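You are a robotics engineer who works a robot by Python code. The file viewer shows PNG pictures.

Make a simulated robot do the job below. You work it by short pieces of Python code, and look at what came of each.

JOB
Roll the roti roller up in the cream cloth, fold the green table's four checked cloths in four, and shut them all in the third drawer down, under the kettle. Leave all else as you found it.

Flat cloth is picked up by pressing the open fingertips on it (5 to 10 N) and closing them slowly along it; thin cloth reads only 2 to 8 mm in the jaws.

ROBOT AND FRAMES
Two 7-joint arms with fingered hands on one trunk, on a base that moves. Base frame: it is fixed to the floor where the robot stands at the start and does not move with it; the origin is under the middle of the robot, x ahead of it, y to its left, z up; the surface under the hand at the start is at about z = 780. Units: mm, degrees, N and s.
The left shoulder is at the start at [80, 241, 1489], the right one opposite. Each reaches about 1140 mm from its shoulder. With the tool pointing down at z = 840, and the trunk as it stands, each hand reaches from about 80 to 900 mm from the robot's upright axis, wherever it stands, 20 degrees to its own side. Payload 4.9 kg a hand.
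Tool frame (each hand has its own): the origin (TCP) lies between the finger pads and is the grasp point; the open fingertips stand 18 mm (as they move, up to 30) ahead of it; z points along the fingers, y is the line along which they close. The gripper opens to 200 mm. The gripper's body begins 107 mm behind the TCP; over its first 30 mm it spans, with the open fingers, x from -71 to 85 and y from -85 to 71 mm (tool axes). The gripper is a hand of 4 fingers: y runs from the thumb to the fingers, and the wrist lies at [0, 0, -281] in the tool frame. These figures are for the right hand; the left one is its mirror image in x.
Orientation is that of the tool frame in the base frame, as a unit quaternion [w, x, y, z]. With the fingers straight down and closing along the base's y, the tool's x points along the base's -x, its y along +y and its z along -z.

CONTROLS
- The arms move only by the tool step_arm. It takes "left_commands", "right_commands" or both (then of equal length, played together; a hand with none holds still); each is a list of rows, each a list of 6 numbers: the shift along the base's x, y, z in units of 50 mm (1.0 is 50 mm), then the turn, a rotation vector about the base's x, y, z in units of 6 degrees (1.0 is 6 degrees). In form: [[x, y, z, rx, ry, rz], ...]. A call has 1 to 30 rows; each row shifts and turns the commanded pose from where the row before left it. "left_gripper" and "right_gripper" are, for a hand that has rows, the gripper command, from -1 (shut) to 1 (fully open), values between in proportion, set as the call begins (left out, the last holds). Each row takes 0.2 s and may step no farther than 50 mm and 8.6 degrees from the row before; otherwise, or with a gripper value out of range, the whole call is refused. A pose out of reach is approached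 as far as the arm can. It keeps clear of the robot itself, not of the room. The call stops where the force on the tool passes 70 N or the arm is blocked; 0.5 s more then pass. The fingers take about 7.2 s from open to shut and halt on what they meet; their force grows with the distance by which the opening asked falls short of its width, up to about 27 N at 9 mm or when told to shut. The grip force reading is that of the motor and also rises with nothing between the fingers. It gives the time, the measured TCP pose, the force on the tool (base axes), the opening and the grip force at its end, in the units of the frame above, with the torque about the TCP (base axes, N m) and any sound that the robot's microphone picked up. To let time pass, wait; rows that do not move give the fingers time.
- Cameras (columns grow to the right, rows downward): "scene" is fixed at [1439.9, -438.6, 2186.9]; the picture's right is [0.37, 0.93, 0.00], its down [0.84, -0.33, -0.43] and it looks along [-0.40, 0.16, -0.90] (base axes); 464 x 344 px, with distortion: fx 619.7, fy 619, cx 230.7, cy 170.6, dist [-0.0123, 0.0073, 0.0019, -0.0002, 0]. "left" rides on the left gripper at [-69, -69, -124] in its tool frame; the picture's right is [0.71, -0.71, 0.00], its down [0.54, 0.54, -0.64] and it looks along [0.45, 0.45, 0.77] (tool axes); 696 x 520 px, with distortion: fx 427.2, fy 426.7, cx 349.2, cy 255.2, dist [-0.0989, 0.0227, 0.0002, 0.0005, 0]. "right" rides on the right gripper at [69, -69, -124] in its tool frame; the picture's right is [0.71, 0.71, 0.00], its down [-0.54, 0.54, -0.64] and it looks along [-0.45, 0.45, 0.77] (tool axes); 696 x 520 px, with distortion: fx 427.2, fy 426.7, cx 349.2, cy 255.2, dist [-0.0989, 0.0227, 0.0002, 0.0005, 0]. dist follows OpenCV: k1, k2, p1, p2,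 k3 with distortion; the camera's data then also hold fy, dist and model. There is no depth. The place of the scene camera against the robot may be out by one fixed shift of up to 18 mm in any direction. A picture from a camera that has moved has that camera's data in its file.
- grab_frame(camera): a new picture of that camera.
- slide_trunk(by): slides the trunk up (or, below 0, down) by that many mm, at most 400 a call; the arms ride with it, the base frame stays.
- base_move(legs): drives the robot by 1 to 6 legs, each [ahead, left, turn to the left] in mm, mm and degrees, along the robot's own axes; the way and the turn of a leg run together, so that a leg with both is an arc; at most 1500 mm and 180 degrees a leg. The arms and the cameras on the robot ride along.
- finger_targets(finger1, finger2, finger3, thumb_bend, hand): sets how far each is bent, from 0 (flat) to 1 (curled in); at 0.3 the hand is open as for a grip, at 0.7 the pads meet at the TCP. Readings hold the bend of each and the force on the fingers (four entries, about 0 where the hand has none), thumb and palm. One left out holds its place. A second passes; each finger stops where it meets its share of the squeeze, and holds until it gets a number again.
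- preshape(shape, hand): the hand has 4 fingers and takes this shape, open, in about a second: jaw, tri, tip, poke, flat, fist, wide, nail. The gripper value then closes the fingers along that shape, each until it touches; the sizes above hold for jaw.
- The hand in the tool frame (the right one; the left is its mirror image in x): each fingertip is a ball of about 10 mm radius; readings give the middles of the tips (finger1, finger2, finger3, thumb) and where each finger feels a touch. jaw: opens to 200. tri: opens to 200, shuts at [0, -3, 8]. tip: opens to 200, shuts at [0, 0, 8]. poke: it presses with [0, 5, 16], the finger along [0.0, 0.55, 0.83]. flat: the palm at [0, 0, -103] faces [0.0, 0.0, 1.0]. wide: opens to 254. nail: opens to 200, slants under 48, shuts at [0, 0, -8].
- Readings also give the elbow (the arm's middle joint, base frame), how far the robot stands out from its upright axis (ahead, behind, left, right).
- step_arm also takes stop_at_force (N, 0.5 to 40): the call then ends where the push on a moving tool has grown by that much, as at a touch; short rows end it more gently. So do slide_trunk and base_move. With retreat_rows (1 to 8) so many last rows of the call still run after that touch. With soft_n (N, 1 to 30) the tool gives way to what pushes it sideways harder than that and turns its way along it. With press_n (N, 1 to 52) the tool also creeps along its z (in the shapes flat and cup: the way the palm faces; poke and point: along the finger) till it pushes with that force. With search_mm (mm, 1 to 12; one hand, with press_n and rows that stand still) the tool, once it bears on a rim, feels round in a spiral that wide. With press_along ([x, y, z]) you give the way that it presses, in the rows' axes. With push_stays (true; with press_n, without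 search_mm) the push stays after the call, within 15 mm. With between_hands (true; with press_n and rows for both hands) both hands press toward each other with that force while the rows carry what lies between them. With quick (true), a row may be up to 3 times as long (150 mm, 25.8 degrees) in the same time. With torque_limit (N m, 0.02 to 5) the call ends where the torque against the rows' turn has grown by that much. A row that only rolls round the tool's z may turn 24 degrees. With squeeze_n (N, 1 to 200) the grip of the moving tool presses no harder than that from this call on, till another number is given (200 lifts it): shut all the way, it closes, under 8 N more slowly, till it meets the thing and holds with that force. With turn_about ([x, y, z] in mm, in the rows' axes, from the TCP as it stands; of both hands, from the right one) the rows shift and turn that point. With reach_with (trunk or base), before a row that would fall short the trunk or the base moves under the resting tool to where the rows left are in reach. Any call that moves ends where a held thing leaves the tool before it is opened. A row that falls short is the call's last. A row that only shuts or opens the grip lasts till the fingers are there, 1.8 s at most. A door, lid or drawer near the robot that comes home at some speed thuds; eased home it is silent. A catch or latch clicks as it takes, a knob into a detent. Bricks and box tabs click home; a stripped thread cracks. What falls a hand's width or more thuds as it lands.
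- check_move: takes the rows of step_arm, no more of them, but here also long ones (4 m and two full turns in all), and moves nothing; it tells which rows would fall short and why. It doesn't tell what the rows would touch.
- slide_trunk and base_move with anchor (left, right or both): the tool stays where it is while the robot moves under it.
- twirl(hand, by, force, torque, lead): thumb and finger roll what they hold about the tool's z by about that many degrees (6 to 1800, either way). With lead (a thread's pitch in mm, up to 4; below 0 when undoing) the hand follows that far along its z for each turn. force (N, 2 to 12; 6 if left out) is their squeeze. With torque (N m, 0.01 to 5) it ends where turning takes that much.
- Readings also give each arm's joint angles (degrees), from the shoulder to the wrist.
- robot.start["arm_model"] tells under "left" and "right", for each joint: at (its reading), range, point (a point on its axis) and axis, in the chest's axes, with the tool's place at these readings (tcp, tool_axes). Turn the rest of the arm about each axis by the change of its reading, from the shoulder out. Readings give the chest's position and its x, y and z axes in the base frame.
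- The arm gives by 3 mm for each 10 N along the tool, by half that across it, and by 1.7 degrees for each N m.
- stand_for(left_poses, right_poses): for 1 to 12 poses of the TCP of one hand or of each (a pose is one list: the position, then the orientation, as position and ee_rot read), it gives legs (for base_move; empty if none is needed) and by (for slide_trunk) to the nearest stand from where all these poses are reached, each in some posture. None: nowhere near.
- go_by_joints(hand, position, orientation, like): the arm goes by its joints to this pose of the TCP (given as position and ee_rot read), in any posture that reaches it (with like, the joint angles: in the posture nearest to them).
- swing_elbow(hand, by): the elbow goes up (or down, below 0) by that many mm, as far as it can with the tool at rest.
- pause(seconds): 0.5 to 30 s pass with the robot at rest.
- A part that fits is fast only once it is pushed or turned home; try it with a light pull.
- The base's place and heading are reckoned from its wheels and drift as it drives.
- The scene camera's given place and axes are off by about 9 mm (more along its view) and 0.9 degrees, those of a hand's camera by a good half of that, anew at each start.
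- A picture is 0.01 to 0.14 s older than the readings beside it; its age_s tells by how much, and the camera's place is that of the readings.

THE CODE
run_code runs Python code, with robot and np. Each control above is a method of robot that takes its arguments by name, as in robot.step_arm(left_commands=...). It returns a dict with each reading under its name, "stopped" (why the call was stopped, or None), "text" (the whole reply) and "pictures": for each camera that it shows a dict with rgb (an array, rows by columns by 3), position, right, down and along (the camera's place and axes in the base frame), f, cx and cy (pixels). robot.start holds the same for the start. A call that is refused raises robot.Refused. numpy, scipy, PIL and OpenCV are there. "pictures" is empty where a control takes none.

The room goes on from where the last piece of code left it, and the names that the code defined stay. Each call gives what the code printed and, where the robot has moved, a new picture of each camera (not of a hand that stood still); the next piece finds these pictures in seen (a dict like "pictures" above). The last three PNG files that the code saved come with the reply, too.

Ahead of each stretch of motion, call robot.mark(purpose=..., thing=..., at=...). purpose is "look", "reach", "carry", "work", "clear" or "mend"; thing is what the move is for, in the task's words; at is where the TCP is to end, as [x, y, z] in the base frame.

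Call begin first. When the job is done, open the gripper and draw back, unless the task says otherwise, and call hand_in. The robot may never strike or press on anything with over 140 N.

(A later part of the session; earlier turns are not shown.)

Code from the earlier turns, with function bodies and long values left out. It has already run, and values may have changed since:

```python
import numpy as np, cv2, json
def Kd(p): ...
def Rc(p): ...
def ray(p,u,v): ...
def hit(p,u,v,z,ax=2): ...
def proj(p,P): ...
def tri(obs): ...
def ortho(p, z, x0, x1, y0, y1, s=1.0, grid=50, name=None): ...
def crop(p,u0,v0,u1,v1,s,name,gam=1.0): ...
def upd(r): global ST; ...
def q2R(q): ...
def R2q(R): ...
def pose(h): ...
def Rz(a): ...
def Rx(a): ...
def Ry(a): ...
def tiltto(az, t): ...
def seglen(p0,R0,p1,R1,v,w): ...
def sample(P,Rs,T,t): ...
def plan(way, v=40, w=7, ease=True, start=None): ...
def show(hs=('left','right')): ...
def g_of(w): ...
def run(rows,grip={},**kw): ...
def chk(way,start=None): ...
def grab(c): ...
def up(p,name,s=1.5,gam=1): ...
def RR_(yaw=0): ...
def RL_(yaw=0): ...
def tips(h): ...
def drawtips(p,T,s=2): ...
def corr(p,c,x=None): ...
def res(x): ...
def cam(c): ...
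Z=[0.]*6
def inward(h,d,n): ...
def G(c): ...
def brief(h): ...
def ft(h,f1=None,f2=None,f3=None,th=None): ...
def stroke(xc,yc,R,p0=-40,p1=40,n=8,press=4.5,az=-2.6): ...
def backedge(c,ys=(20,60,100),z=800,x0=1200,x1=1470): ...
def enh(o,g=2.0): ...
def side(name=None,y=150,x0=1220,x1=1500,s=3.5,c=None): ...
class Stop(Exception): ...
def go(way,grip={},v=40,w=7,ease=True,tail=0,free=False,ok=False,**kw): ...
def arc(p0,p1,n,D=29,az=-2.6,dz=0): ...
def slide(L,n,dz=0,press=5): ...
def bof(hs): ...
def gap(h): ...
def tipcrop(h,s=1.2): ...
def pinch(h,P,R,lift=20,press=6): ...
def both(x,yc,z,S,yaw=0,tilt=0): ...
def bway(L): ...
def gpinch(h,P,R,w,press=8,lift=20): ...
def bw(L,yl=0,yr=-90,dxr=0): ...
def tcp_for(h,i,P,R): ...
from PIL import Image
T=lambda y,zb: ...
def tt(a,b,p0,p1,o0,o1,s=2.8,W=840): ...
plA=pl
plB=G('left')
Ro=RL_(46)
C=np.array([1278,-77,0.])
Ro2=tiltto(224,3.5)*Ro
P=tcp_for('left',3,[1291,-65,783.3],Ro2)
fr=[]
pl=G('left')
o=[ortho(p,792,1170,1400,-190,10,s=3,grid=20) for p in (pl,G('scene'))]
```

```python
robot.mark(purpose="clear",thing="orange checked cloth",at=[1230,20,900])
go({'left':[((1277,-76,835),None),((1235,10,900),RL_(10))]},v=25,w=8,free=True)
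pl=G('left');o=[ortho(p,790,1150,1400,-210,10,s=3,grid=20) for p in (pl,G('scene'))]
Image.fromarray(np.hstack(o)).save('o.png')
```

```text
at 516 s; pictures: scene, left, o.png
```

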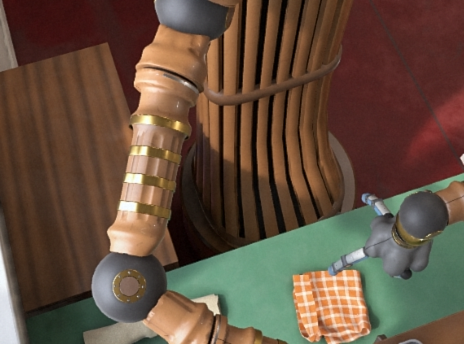

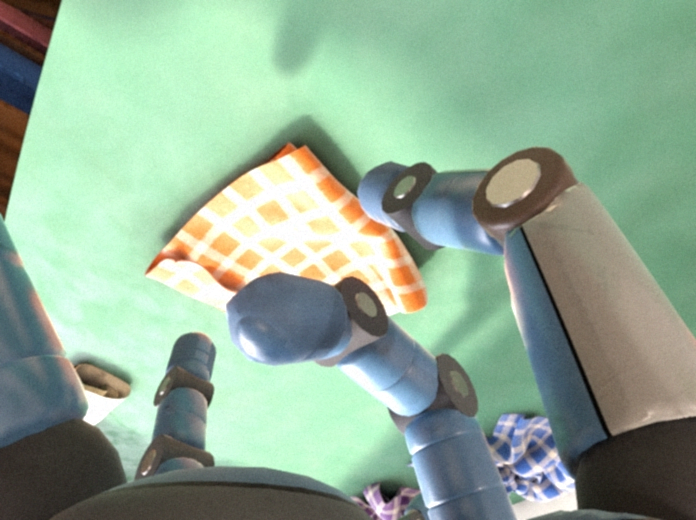

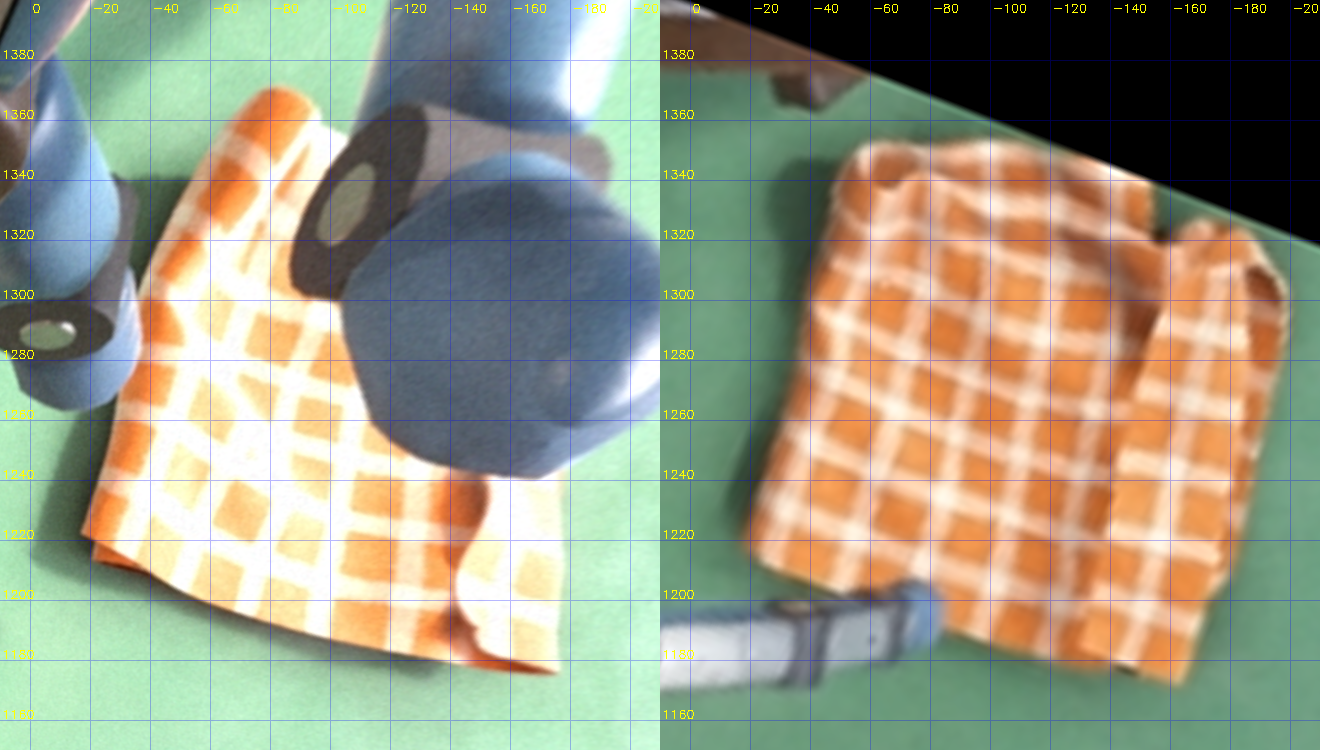

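```python
robot.mark(purpose="mend",thing="orange checked cloth (flap's crease corner)",at=[1320,-175,850])
ft('left',None,.61,None,.61)
W={'left':[((1290,-100,885),RL_(-45)),((1315,-175,850),RL_(-90))],'right':[((1440,-300,900),RR_(-45)),((1380,-400,890),RR_(0))]}
chk(W);go(W,v=35,w=8.3,free=True)
pl=G('left');pr=G('right');o=[ortho(p,795,1220,1400,-230,-70,s=3.4,grid=20) for p in (pl,pr,G('scene'))]
Image.fromarray(np.hstack(o)).save('o.png')
```

```text
left 516.8 [1235.3, 9.8, 899.9] F [0.5, -1.6, -0.7] w 129.6 g 0.0 b [0.03, 0.48, 1.0, 0.61] tips [[-140.3, -9.3], [60.7, 13.3], [-25.8, -56.1], [-31.4, 8.3]] 
every row is in reach
left fingertips at the last pose, as now bent (base frame): [[1315.0, -315.0, 859.0], [1376.0, -174.0, 836.0], [1315.0, -201.0, 907.0], [1283.0, -175.0, 842.0]]
right fingertips at the last pose, as now bent (base frame): [[1406.0, -400.0, 947.0], [1380.0, -371.0, 882.0], [1520.0, -400.0, 900.0], [1380.0, -417.0, 884.0]]
at 520 s; pictures: scene, right, left, o.png
```

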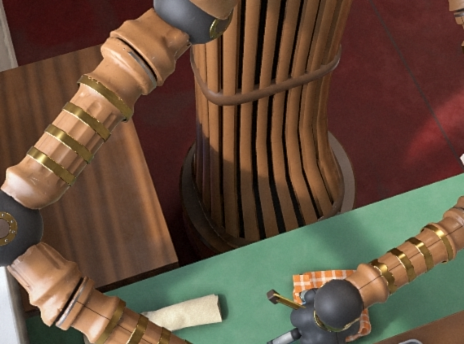

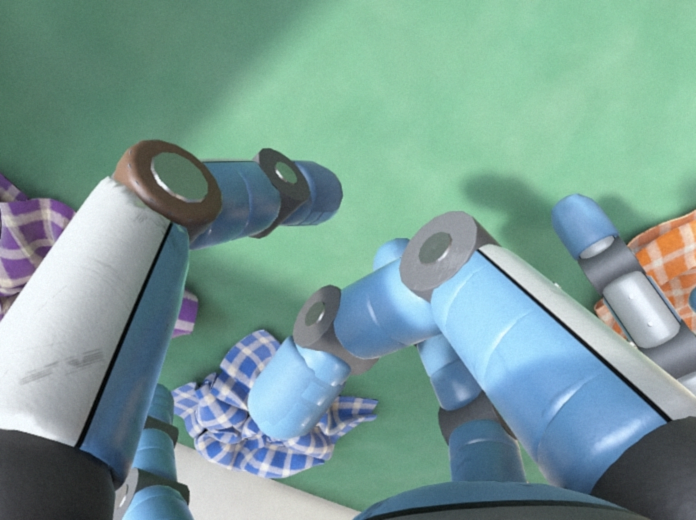

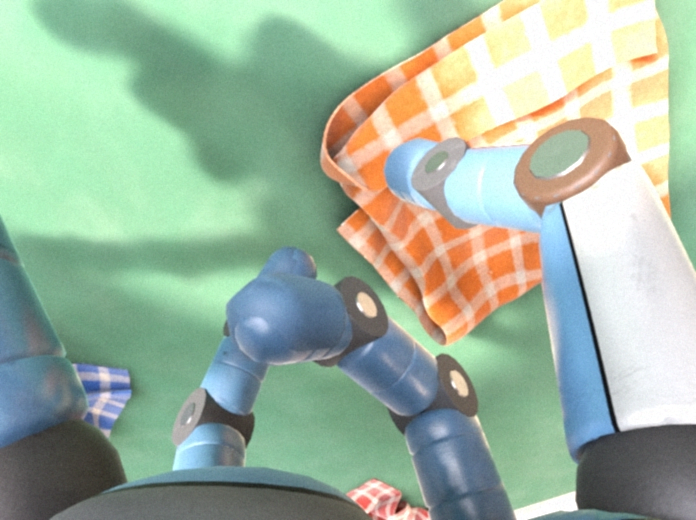

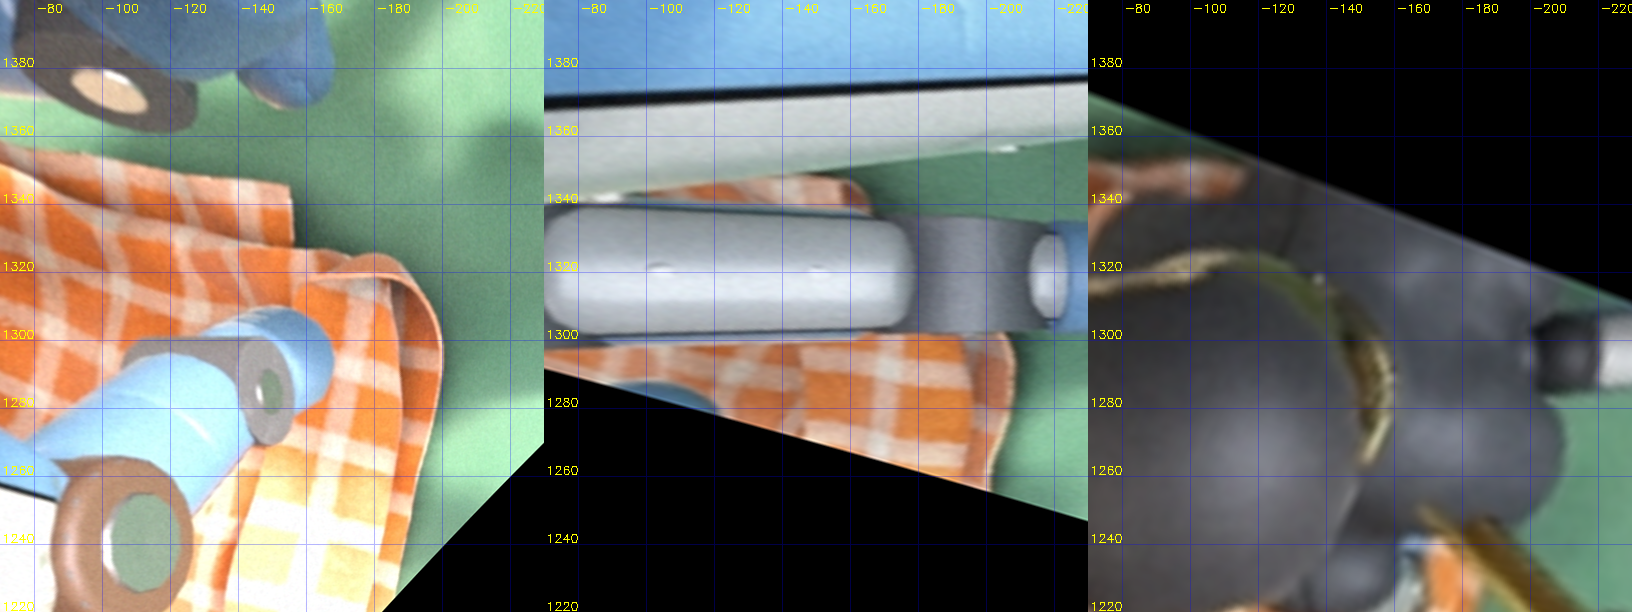

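```python
go({'left':[((1312,-178,805),RL_(-90))]},v=14,free=True);brief('left');fr=[tipcrop('left')]
ft('left',None,.68,None,.67);fr.append(tipcrop('left'))
ft('left',None,.77,None,.77);fr.append(tipcrop('left'));print(gap('left'))
go({'left':[((1316,-172,835),None)]},v=12,free=True);fr.append(tipcrop('left'));print(gap('left'))
Image.fromarray(np.hstack(fr)).save('o.png')
```

```text
left 521.5 [1311.7, -178.1, 805.3] F [-0.9, -0.6, 0.5] w 129.6 g 0.1 b [0.03, 0.61, 1.0, 0.61] tips [[-140.3, -9.3], [32.9, 8.9], [-25.8, -56.1], [-31.4, 8.3]] 
left 522.5 [1311.5, -178.1, 805.3] F [-0.8, -0.5, 0.6] w 127.1 g 0.0 b [0.03, 0.67, 1.0, 0.69] tips [[-140.3, -9.3], [15.7, 9.1], [-25.8, -56.1], [-16.3, 6.5]] 
left 523.7 [1311.5, -178.0, 805.4] F [-1.0, -0.5, 0.5] w 125.6 g 0.1 b [0.03, 0.69, 1.0, 0.71] tips [[-140.3, -9.3], [13.7, 7.2], [-25.8, -56.1], [-5.1, 5.0]] 
18.960221517693295
18.960221517693295
at 525 s; pictures: scene, left, o.png
```

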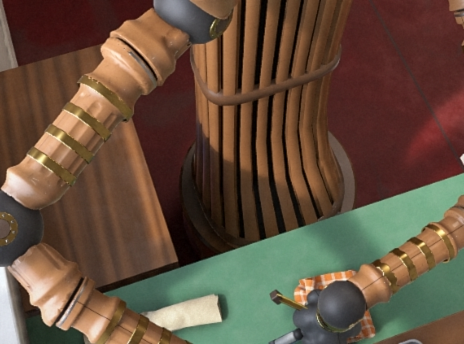

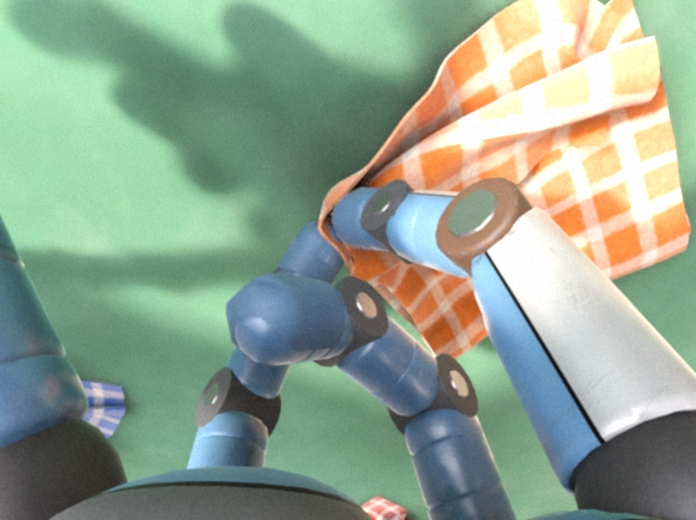

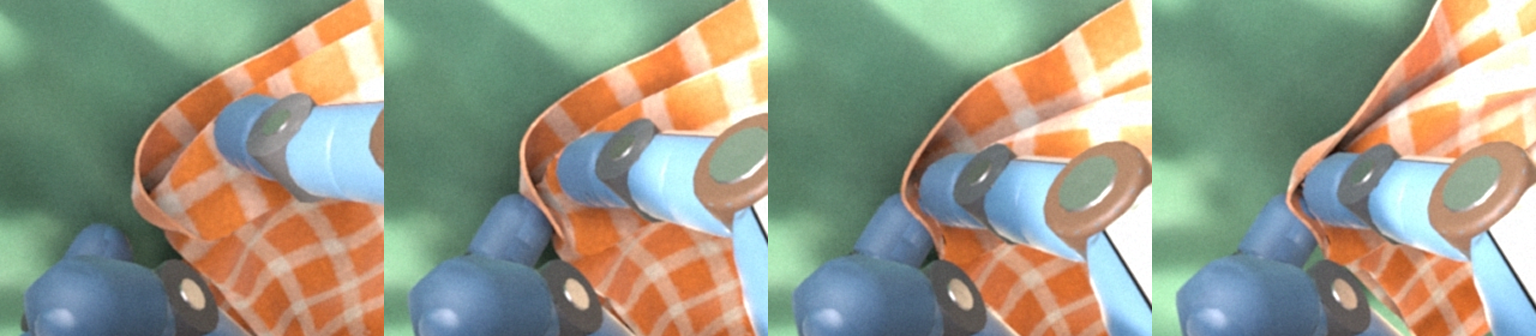

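```python
robot.mark(purpose="mend",thing="orange checked cloth (open the strip out)",at=[1352,115,880])
ft('right',None,.68,None,.585)
W={'left':[((1330,-120,905),None),((1345,0,940),None),((1355,115,885),None)],'right':[((1375,-360,885),None),((1355,-240,865),None),((1338,-125,840),RR_(0))]}
chk(W);go(W,v=32,free=True);print(gap('left'))
pl=G('left');pr=G('right');o=[ortho(p,786,1170,1400,-200,130,s=2,grid=20) for p in (pr,G('scene'))]
Image.fromarray(np.hstack(o)).save('o.png')
```

```text
right 526.2 [1380.2, -400.5, 890.1] F [1.8, 2.3, 0.7] w 64.1 g 0.0 b [1.0, 0.68, 0.02, 0.58] tips [[-26.4, -56.9], [16.2, 7.5], [-140.5, -9.8], [-38.0, 7.0]] 
every row is in reach
left fingertips at the last pose, as now bent (base frame): [[1354.0, -25.0, 896.0], [1369.0, 115.0, 878.0], [1355.0, 89.0, 942.0], [1349.0, 115.0, 880.0]]
right fingertips at the last pose, as now bent (base frame): [[1364.0, -125.0, 897.0], [1338.0, -109.0, 832.0], [1478.0, -124.0, 851.0], [1338.0, -163.0, 833.0]]
18.960221517693295
at 529 s; pictures: scene, right, left, o.png
```

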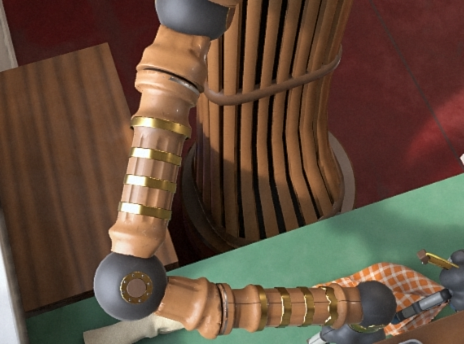

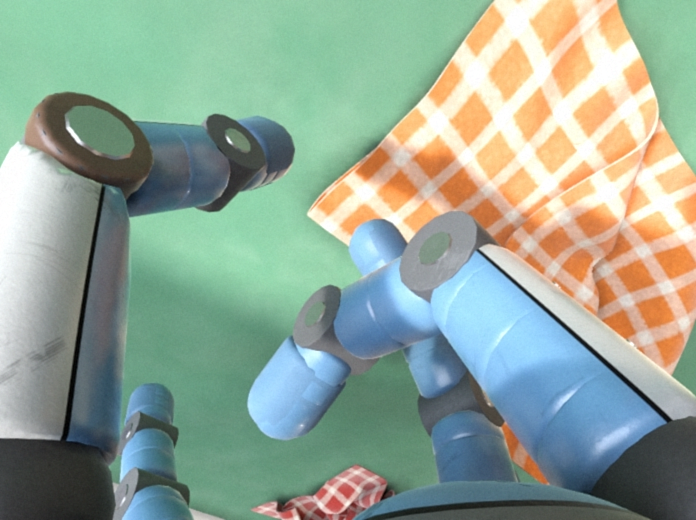

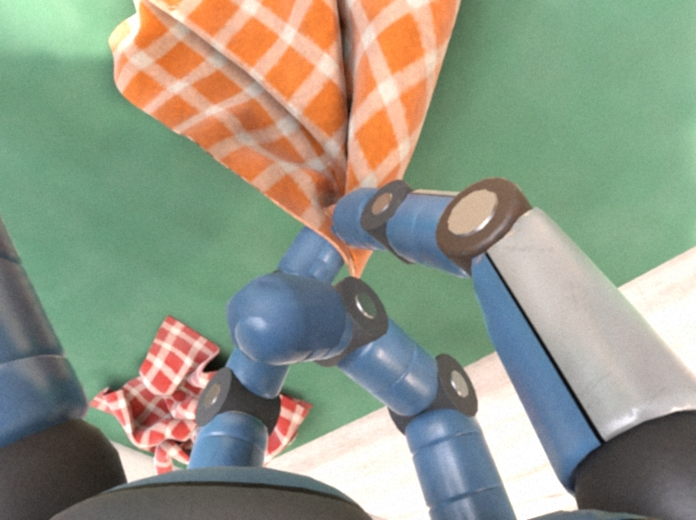

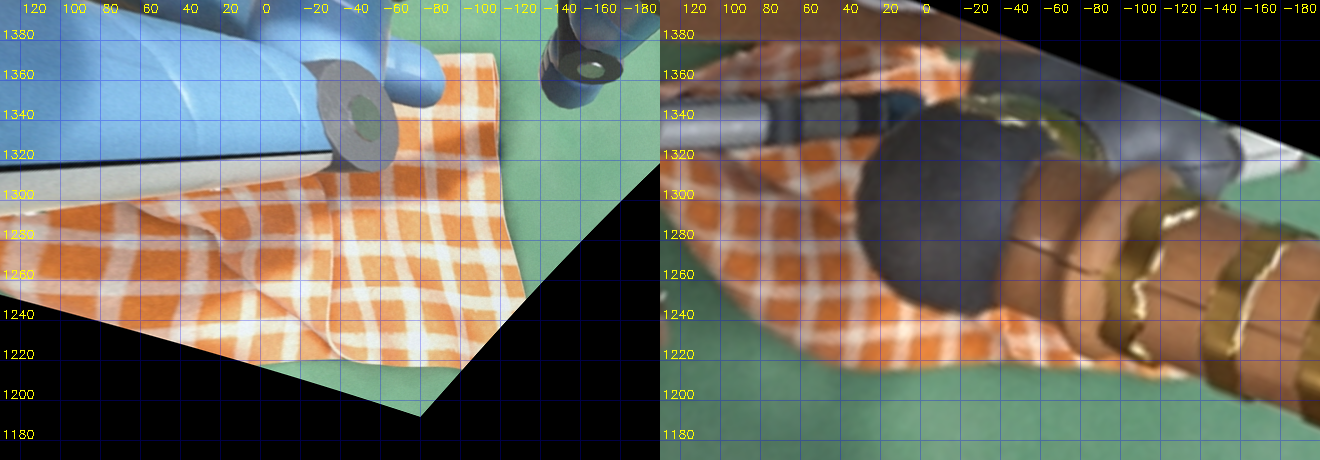

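```python
robot.mark(purpose="mend",thing="orange checked cloth (right crease corner)",at=[1363,-74,801])
W={'left':[((1352,135,880),RL_(-45)),((1352,145,872),tiltto(-90,10)*RL_(-15))],'right':[((1350,-100,838),None),((1362,-74,828),None)]}
chk(W);go(W,v=20,w=8,free=True);print(gap('left'))
pr=G('right');o=ortho(pr,788,1280,1410,-150,0,s=4,grid=20);Image.fromarray(o).save('o.png');print(np.round(tips('right'),1))
```

```text
every row is in reach
left fingertips at the last pose, as now bent (base frame): [[1217.0, 111.0, 888.0], [1356.0, 130.0, 867.0], [1327.0, 148.0, 929.0], [1350.0, 150.0, 866.0]]
right fingertips at the last pose, as now bent (base frame): [[1388.0, -75.0, 885.0], [1362.0, -59.0, 819.0], [1502.0, -74.0, 838.0], [1362.0, -115.0, 820.0]]
18.960221517693295
[[1388.4  -74.2  884.8]
 [1362.4  -58.6  820.1]
 [1502.7  -73.3  838.3]
 [1362.6 -114.7  819.5]]
at 533 s; pictures: scene, right, left, o.png
```

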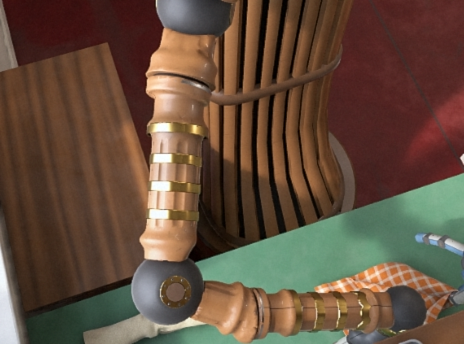

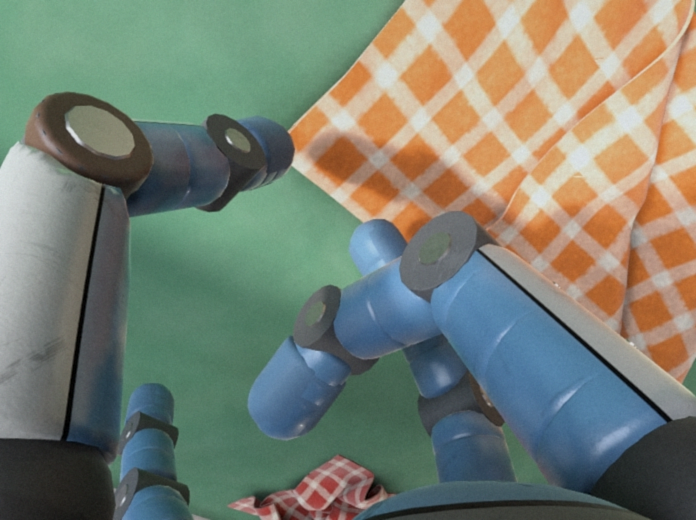

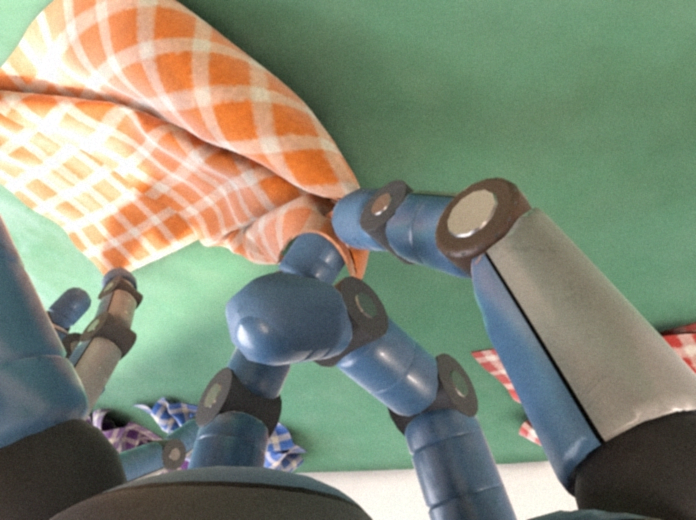

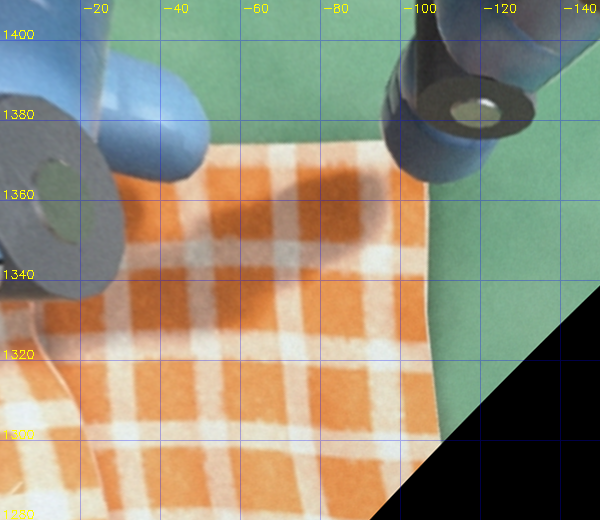

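```python
fr=pinch('right',(1366,-61),RR_(0),lift=25,press=6)
Image.fromarray(fr).save('o.png')
```

```text
right 534.7 [1365.6, -61.4, 800.5] F [1.2, 0.4, 5.6] w 65.2 g 0.1 b [1.0, 0.68, 0.02, 0.58] tips [[-26.4, -56.9], [15.8, 7.9], [-140.5, -9.8], [-38.9, 8.5]] 
right 536.0 [1365.6, -62.6, 800.5] F [-1.7, -3.1, 5.0] w 57.2 g 0.0 b [1.0, 0.68, 0.02, 0.7] tips [[-26.4, -56.9], [15.8, 7.9], [-140.5, -9.8], [-16.1, 9.4]] 
right 537.4 [1365.6, -61.2, 799.0] F [1.1, 0.5, 0.3] w 50.4 g 0.2 b [1.0, 0.7, 0.02, 0.73] tips [[-26.4, -56.9], [11.7, 5.9], [-140.5, -9.8], [-2.0, 3.2]] 
gap 14.006784070585224
at 539 s; pictures: scene, right, o.png
```

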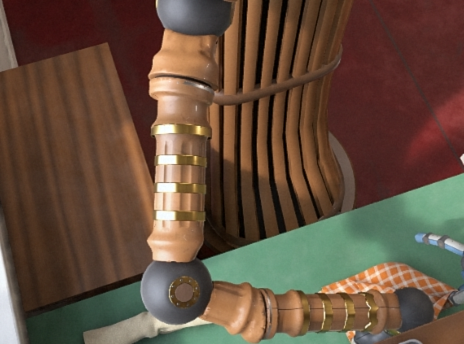

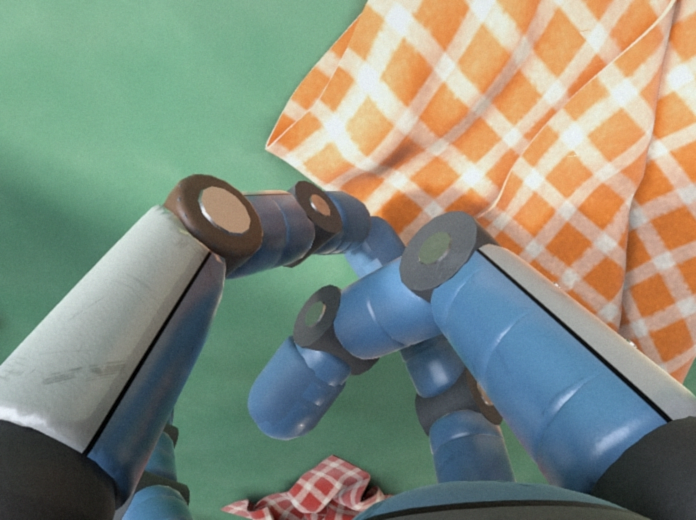

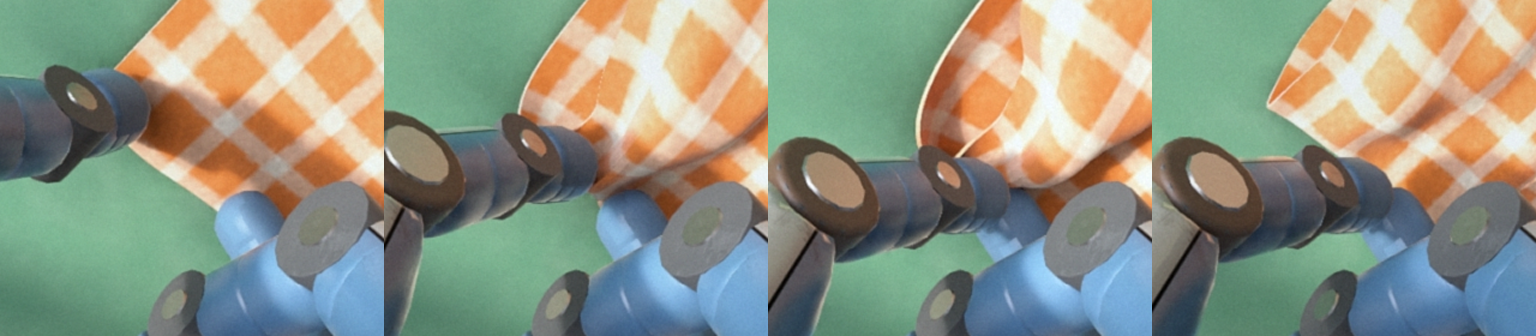

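```python
ft('right',None,.68,None,.57)
pr=G('right');o=ortho(pr,788,1280,1410,-150,20,s=4,grid=20);Image.fromarray(o).save('o.png');print(np.round(tips('right'),1))
```

```text
right 540.3 [1366.1, -61.3, 823.7] F [0.8, 0.9, -0.8] w 65.5 g 0.1 b [1.0, 0.68, 0.02, 0.59] tips [[-26.4, -56.9], [14.4, 8.0], [-140.5, -9.8], [-39.8, 8.2]] 
[[1392.8  -61.2  880.4]
 [1366.1  -46.9  815.7]
 [1506.7  -61.3  832.7]
 [1366.6 -101.1  815.5]]
at 540 s; pictures: scene, right, o.png
```

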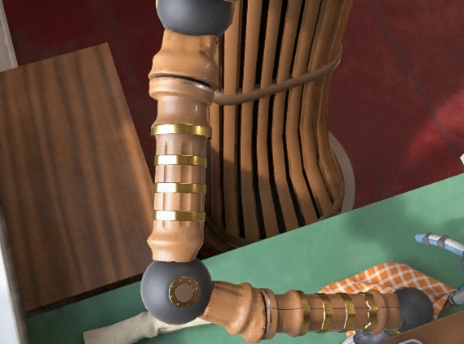

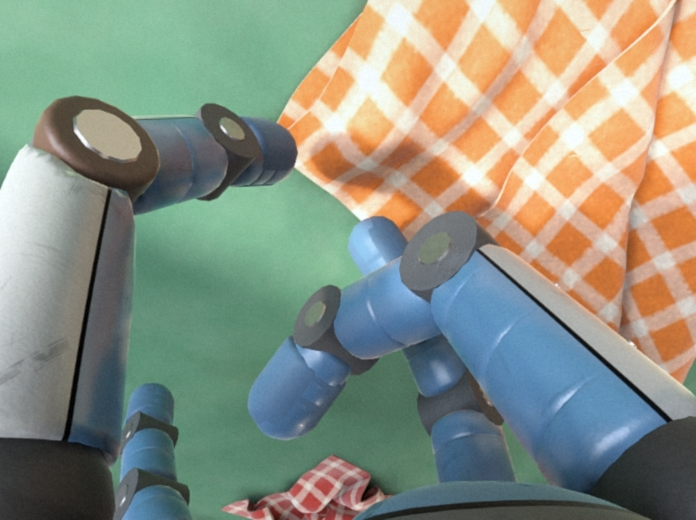

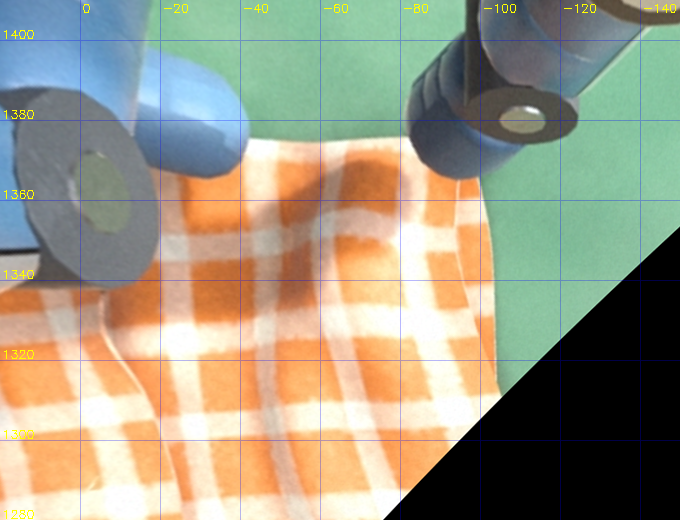

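```python
fr=pinch('right',(1353,-49),RR_(0),lift=25,press=6)
Image.fromarray(fr).save('o.png')
```

```text
right 542.8 [1353.0, -48.7, 799.9] F [-0.9, 1.5, 3.7] w 68.0 g 0.0 b [1.0, 0.69, 0.02, 0.55] tips [[-26.4, -56.9], [13.2, 7.9], [-140.5, -9.8], [-44.6, 8.2]] 
right 544.0 [1353.0, -48.5, 800.4] F [0.1, 0.6, 3.7] w 57.6 g 0.1 b [1.0, 0.68, 0.02, 0.68] tips [[-26.4, -56.9], [13.2, 7.9], [-140.5, -9.8], [-17.1, 9.3]] 
right 545.1 [1352.8, -48.5, 799.8] F [-0.5, 0.4, 3.6] w 53.6 g 0.0 b [1.0, 0.69, 0.02, 0.71] tips [[-26.4, -56.9], [13.7, 6.9], [-140.5, -9.8], [-7.0, 6.1]] 
gap 20.72727671451317
at 546 s; pictures: scene, right, o.png
```

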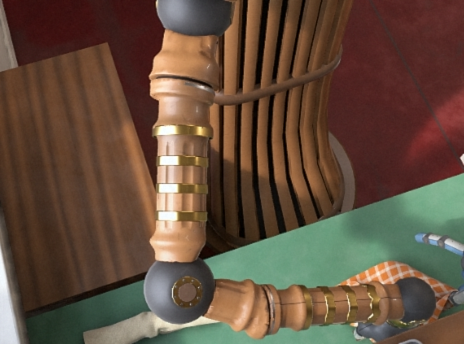

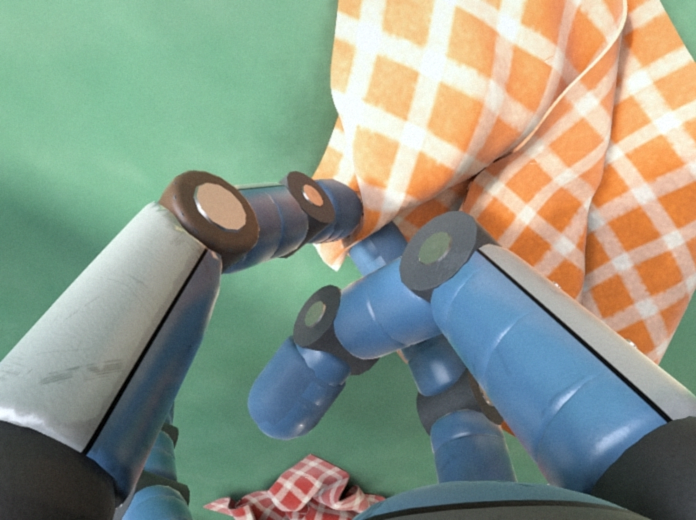

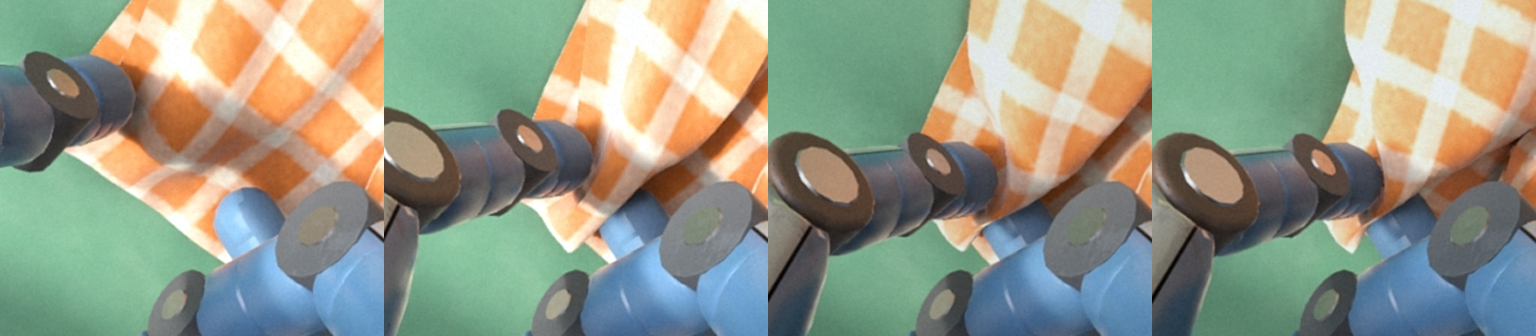

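```python
robot.mark(purpose="mend",thing="orange checked cloth (hang the strip by its crease)",at=[1205,140,990])
W={'left':[((1335,145,930),RL_(-15)),((1270,143,985),None),((1205,140,995),RL_(-15))],'right':[((1335,-85,915),None),((1270,-112,985),None),((1205,-116,995),None)]}
chk(W);go(W,v=30,free=True);print(gap('left'),gap('right'))
ps=G('scene');Image.fromarray(cv2.resize(ps['rgb'][170:344,230:464],None,fx=4,fy=4,interpolation=cv2.INTER_CUBIC)).save('c.png')
```

```text
every row is in reach
left fingertips at the last pose, as now bent (base frame): [[1070.0, 103.0, 1005.0], [1209.0, 126.0, 988.0], [1180.0, 133.0, 1052.0], [1203.0, 145.0, 990.0]]
right fingertips at the last pose, as now bent (base frame): [[1231.0, -116.0, 1052.0], [1204.0, -103.0, 988.0], [1345.0, -116.0, 1005.0], [1205.0, -123.0, 989.0]]
20.16482085216727 21.274162733231126
at 550 s; pictures: scene, right, left, c.png
```

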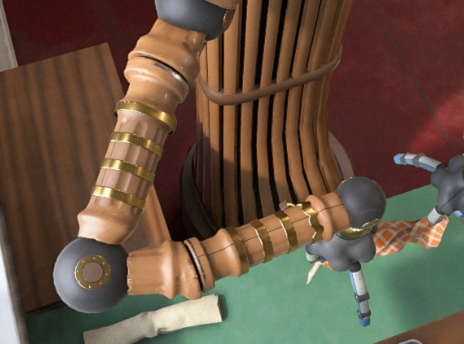

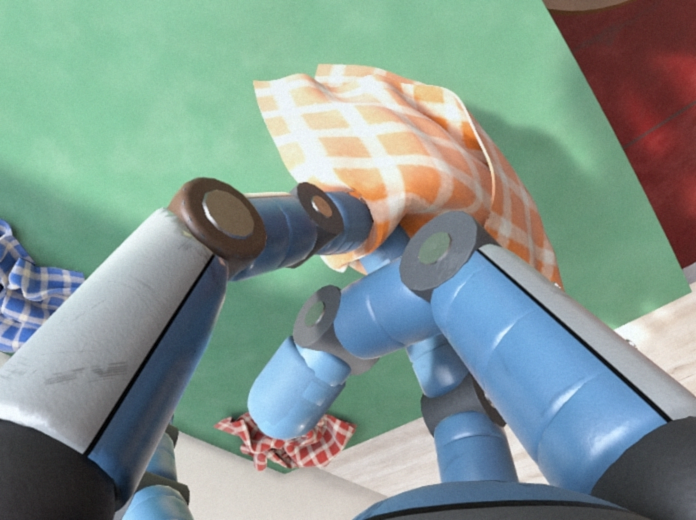

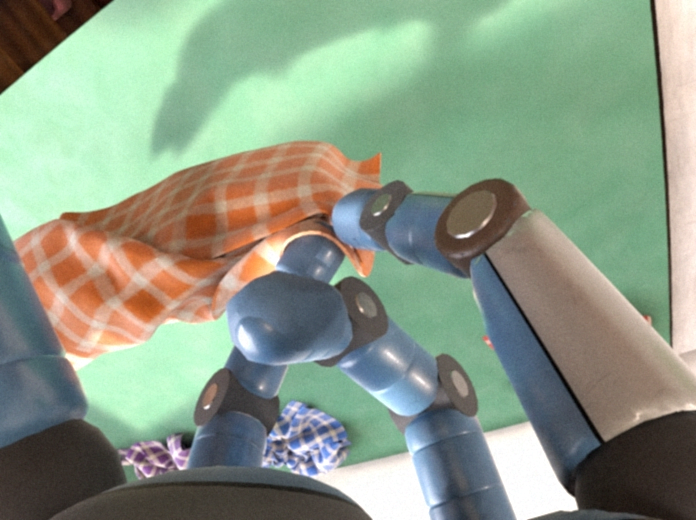

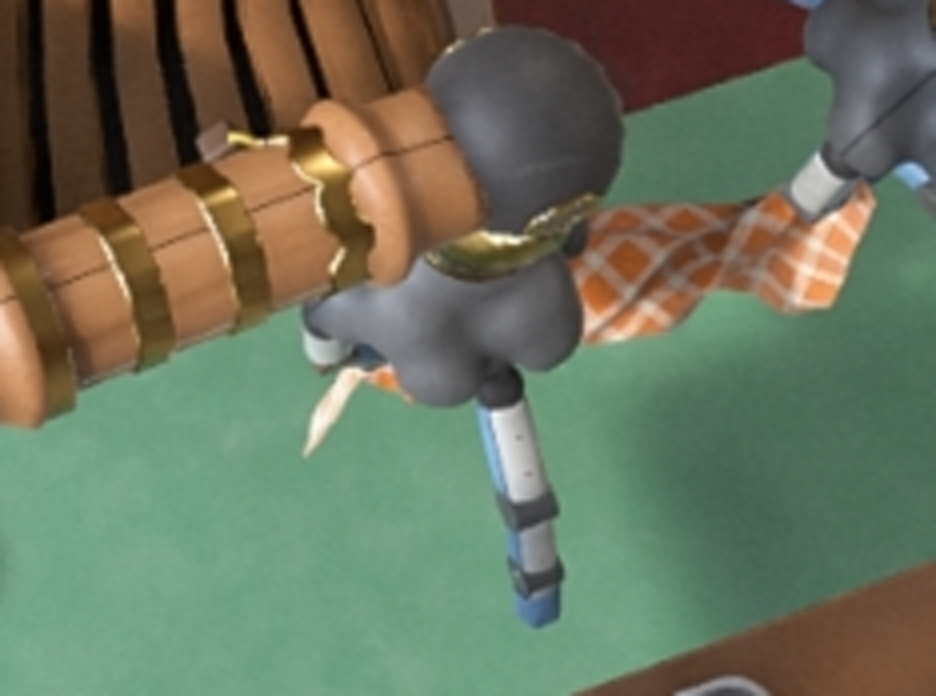

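```python
pl=G('left');pr=G('right')
Image.fromarray(cv2.resize(pr['rgb'][40:340,220:620],None,fx=3,fy=3,interpolation=cv2.INTER_CUBIC)).save('c.png')
Image.fromarray(cv2.resize(pl['rgb'][110:400,0:420],None,fx=3,fy=3,interpolation=cv2.INTER_CUBIC)).save('d.png')
```

```text
at 550 s; pictures: c.png, d.png
```

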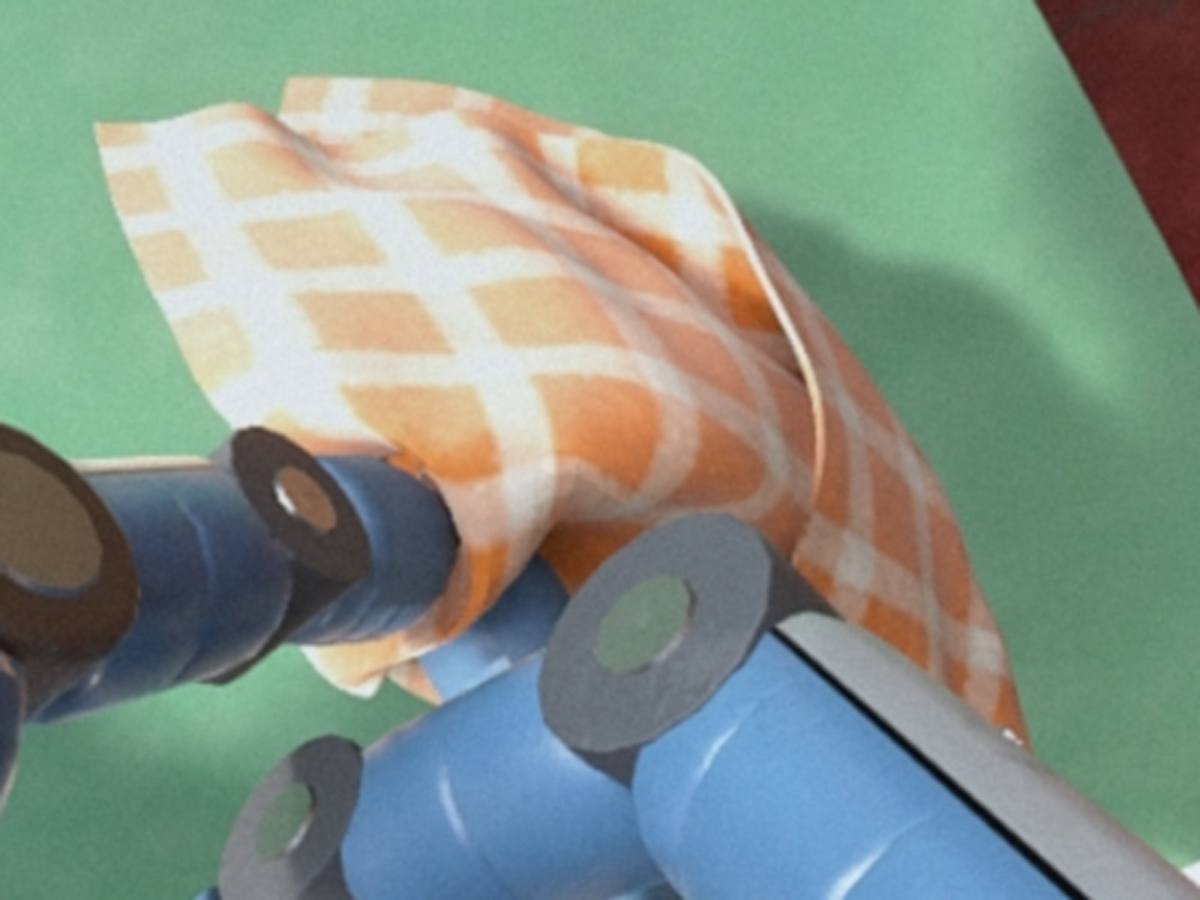

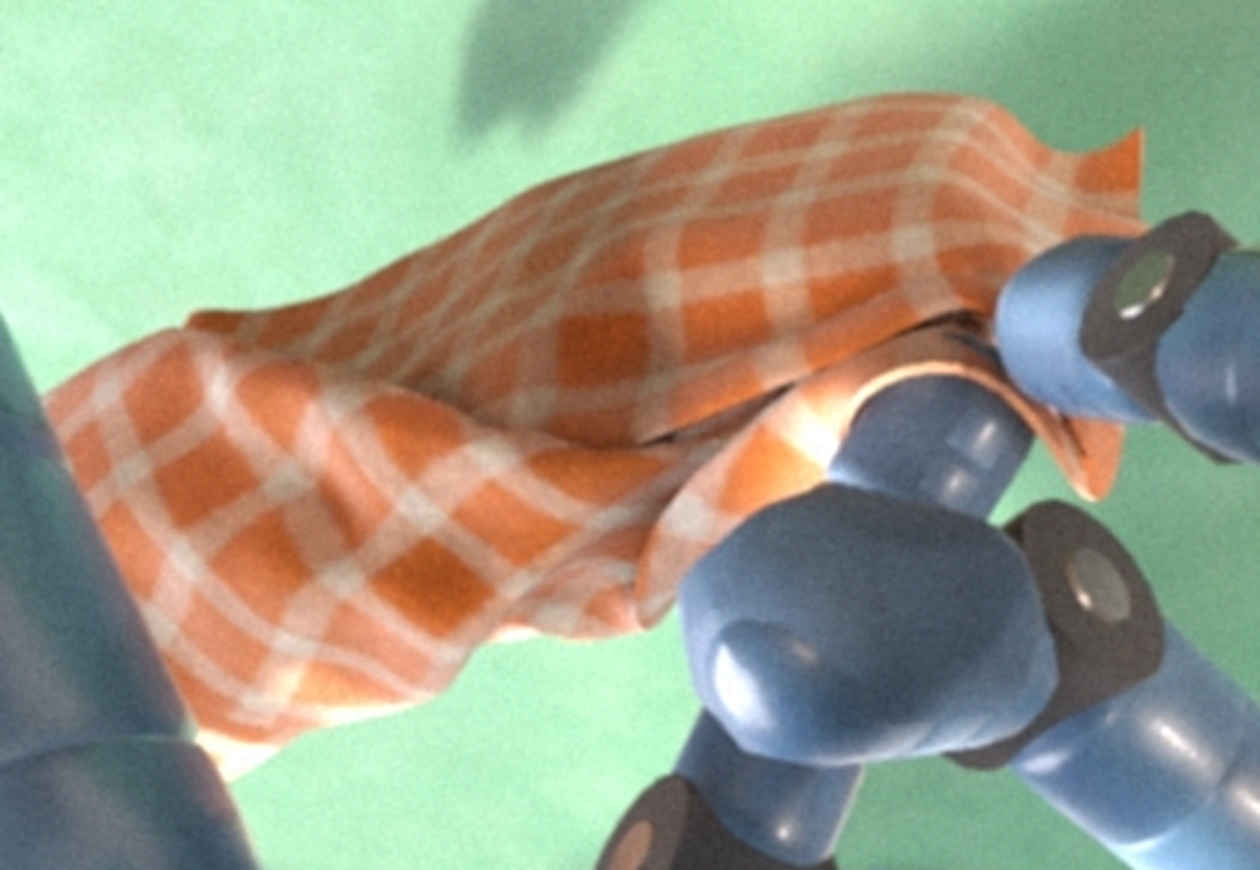

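```python
W={'left':[((1205,143,1000),RL_(-115))],'right':[((1205,-116,1000),None)]}
chk(W);go(W,v=30,w=8.3,free=True);print(gap('left'),gap('right'))
```

```text
every row is in reach
left fingertips at the last pose, as now bent (base frame): [[1264.0, 18.0, 1009.0], [1219.0, 150.0, 991.0], [1216.0, 121.0, 1056.0], [1199.0, 142.0, 994.0]]
right fingertips at the last pose, as now bent (base frame): [[1231.0, -116.0, 1056.0], [1204.0, -98.0, 990.0], [1345.0, -116.0, 1009.0], [1205.0, -118.0, 996.0]]
19.27615106809448 21.274162733231126
at 554 s; pictures: scene, right, left
```

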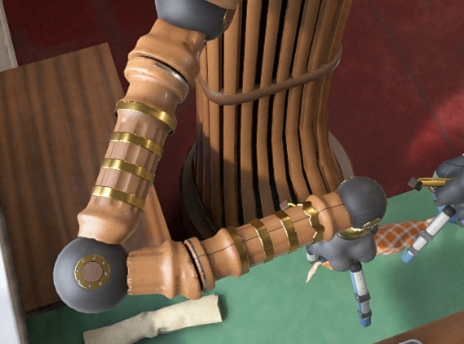

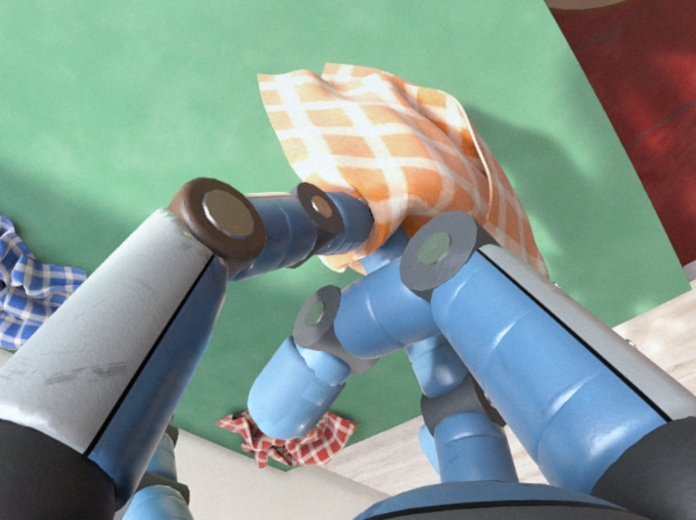

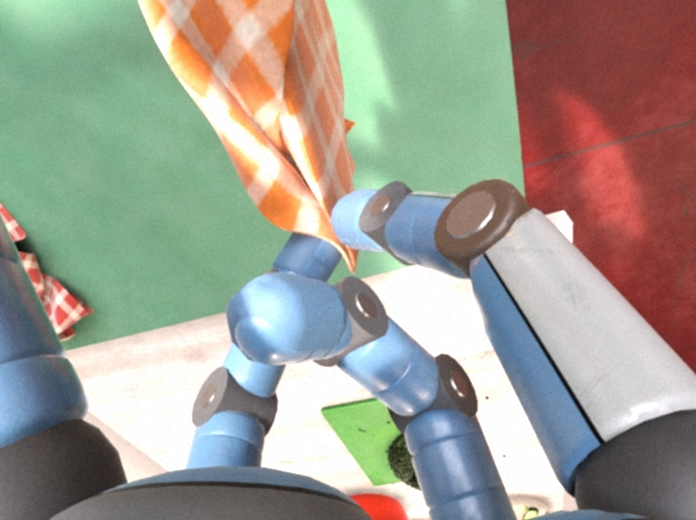

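```python
robot.mark(purpose="mend",thing="orange checked cloth (shake the folded-up corner down)",at=[1205,143,1000])
r=upd(robot.step_arm(left_commands=[[2.6,0,0,0,0,2],[0,0,0,0,0,2],[-2.6,0,0,0,0,0],Z,Z,Z],right_commands=[[2.6,0,0,0,0,0],Z,[-2.6,0,0,0,0,0],Z,Z,Z],quick=True));print(r['stopped'])
upd(robot.pause(seconds=0.5));brief('left');brief('right');print(gap('left'),gap('right'))
```

```text
None
left 556.7 [1204.9, 144.0, 999.6] F [-0.7, -6.0, -0.3] w 125.6 g 0.0 b [0.03, 0.69, 1.0, 0.72] tips [[-140.3, -9.3], [14.4, 7.0], [-25.8, -56.1], [-5.2, 5.2]] 
right 556.7 [1205.5, -115.7, 998.8] F [0.7, 5.5, -0.5] w 50.8 g 0.0 b [1.0, 0.66, 0.01, 0.75] tips [[-26.4, -56.9], [18.3, 9.7], [-140.5, -9.8], [-2.0, 3.4]] 
19.940912717325656 21.274162733231126
at 557 s; pictures: scene, left
```

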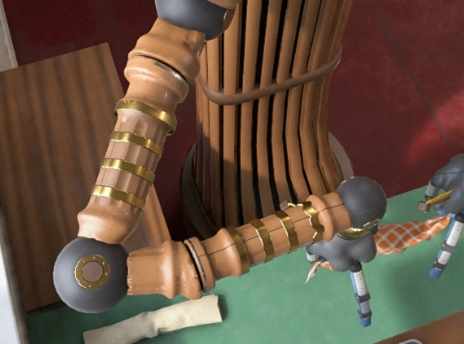

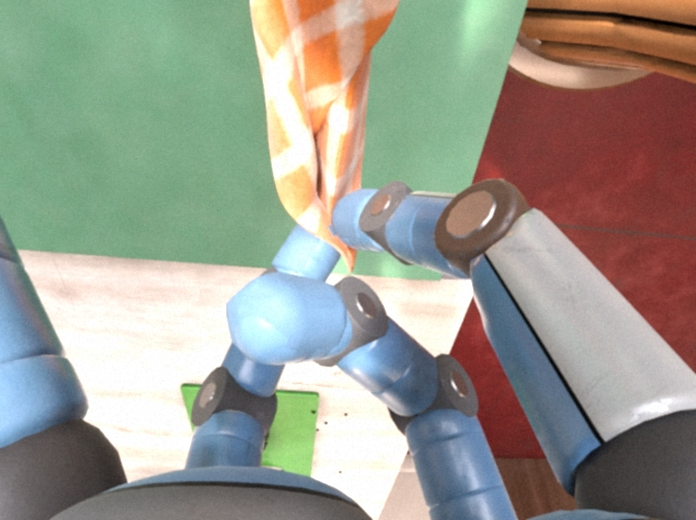

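```python
pl=G('left');pr=G('right');ps=G('scene')
Image.fromarray(cv2.resize(pr['rgb'][20:340,200:620],None,fx=2.6,fy=2.6,interpolation=cv2.INTER_CUBIC)).save('c.png')
Image.fromarray(cv2.resize(ps['rgb'][170:344,230:464],None,fx=4,fy=4,interpolation=cv2.INTER_CUBIC)).save('d.png')
```

```text
at 559 s; pictures: c.png, d.png
```

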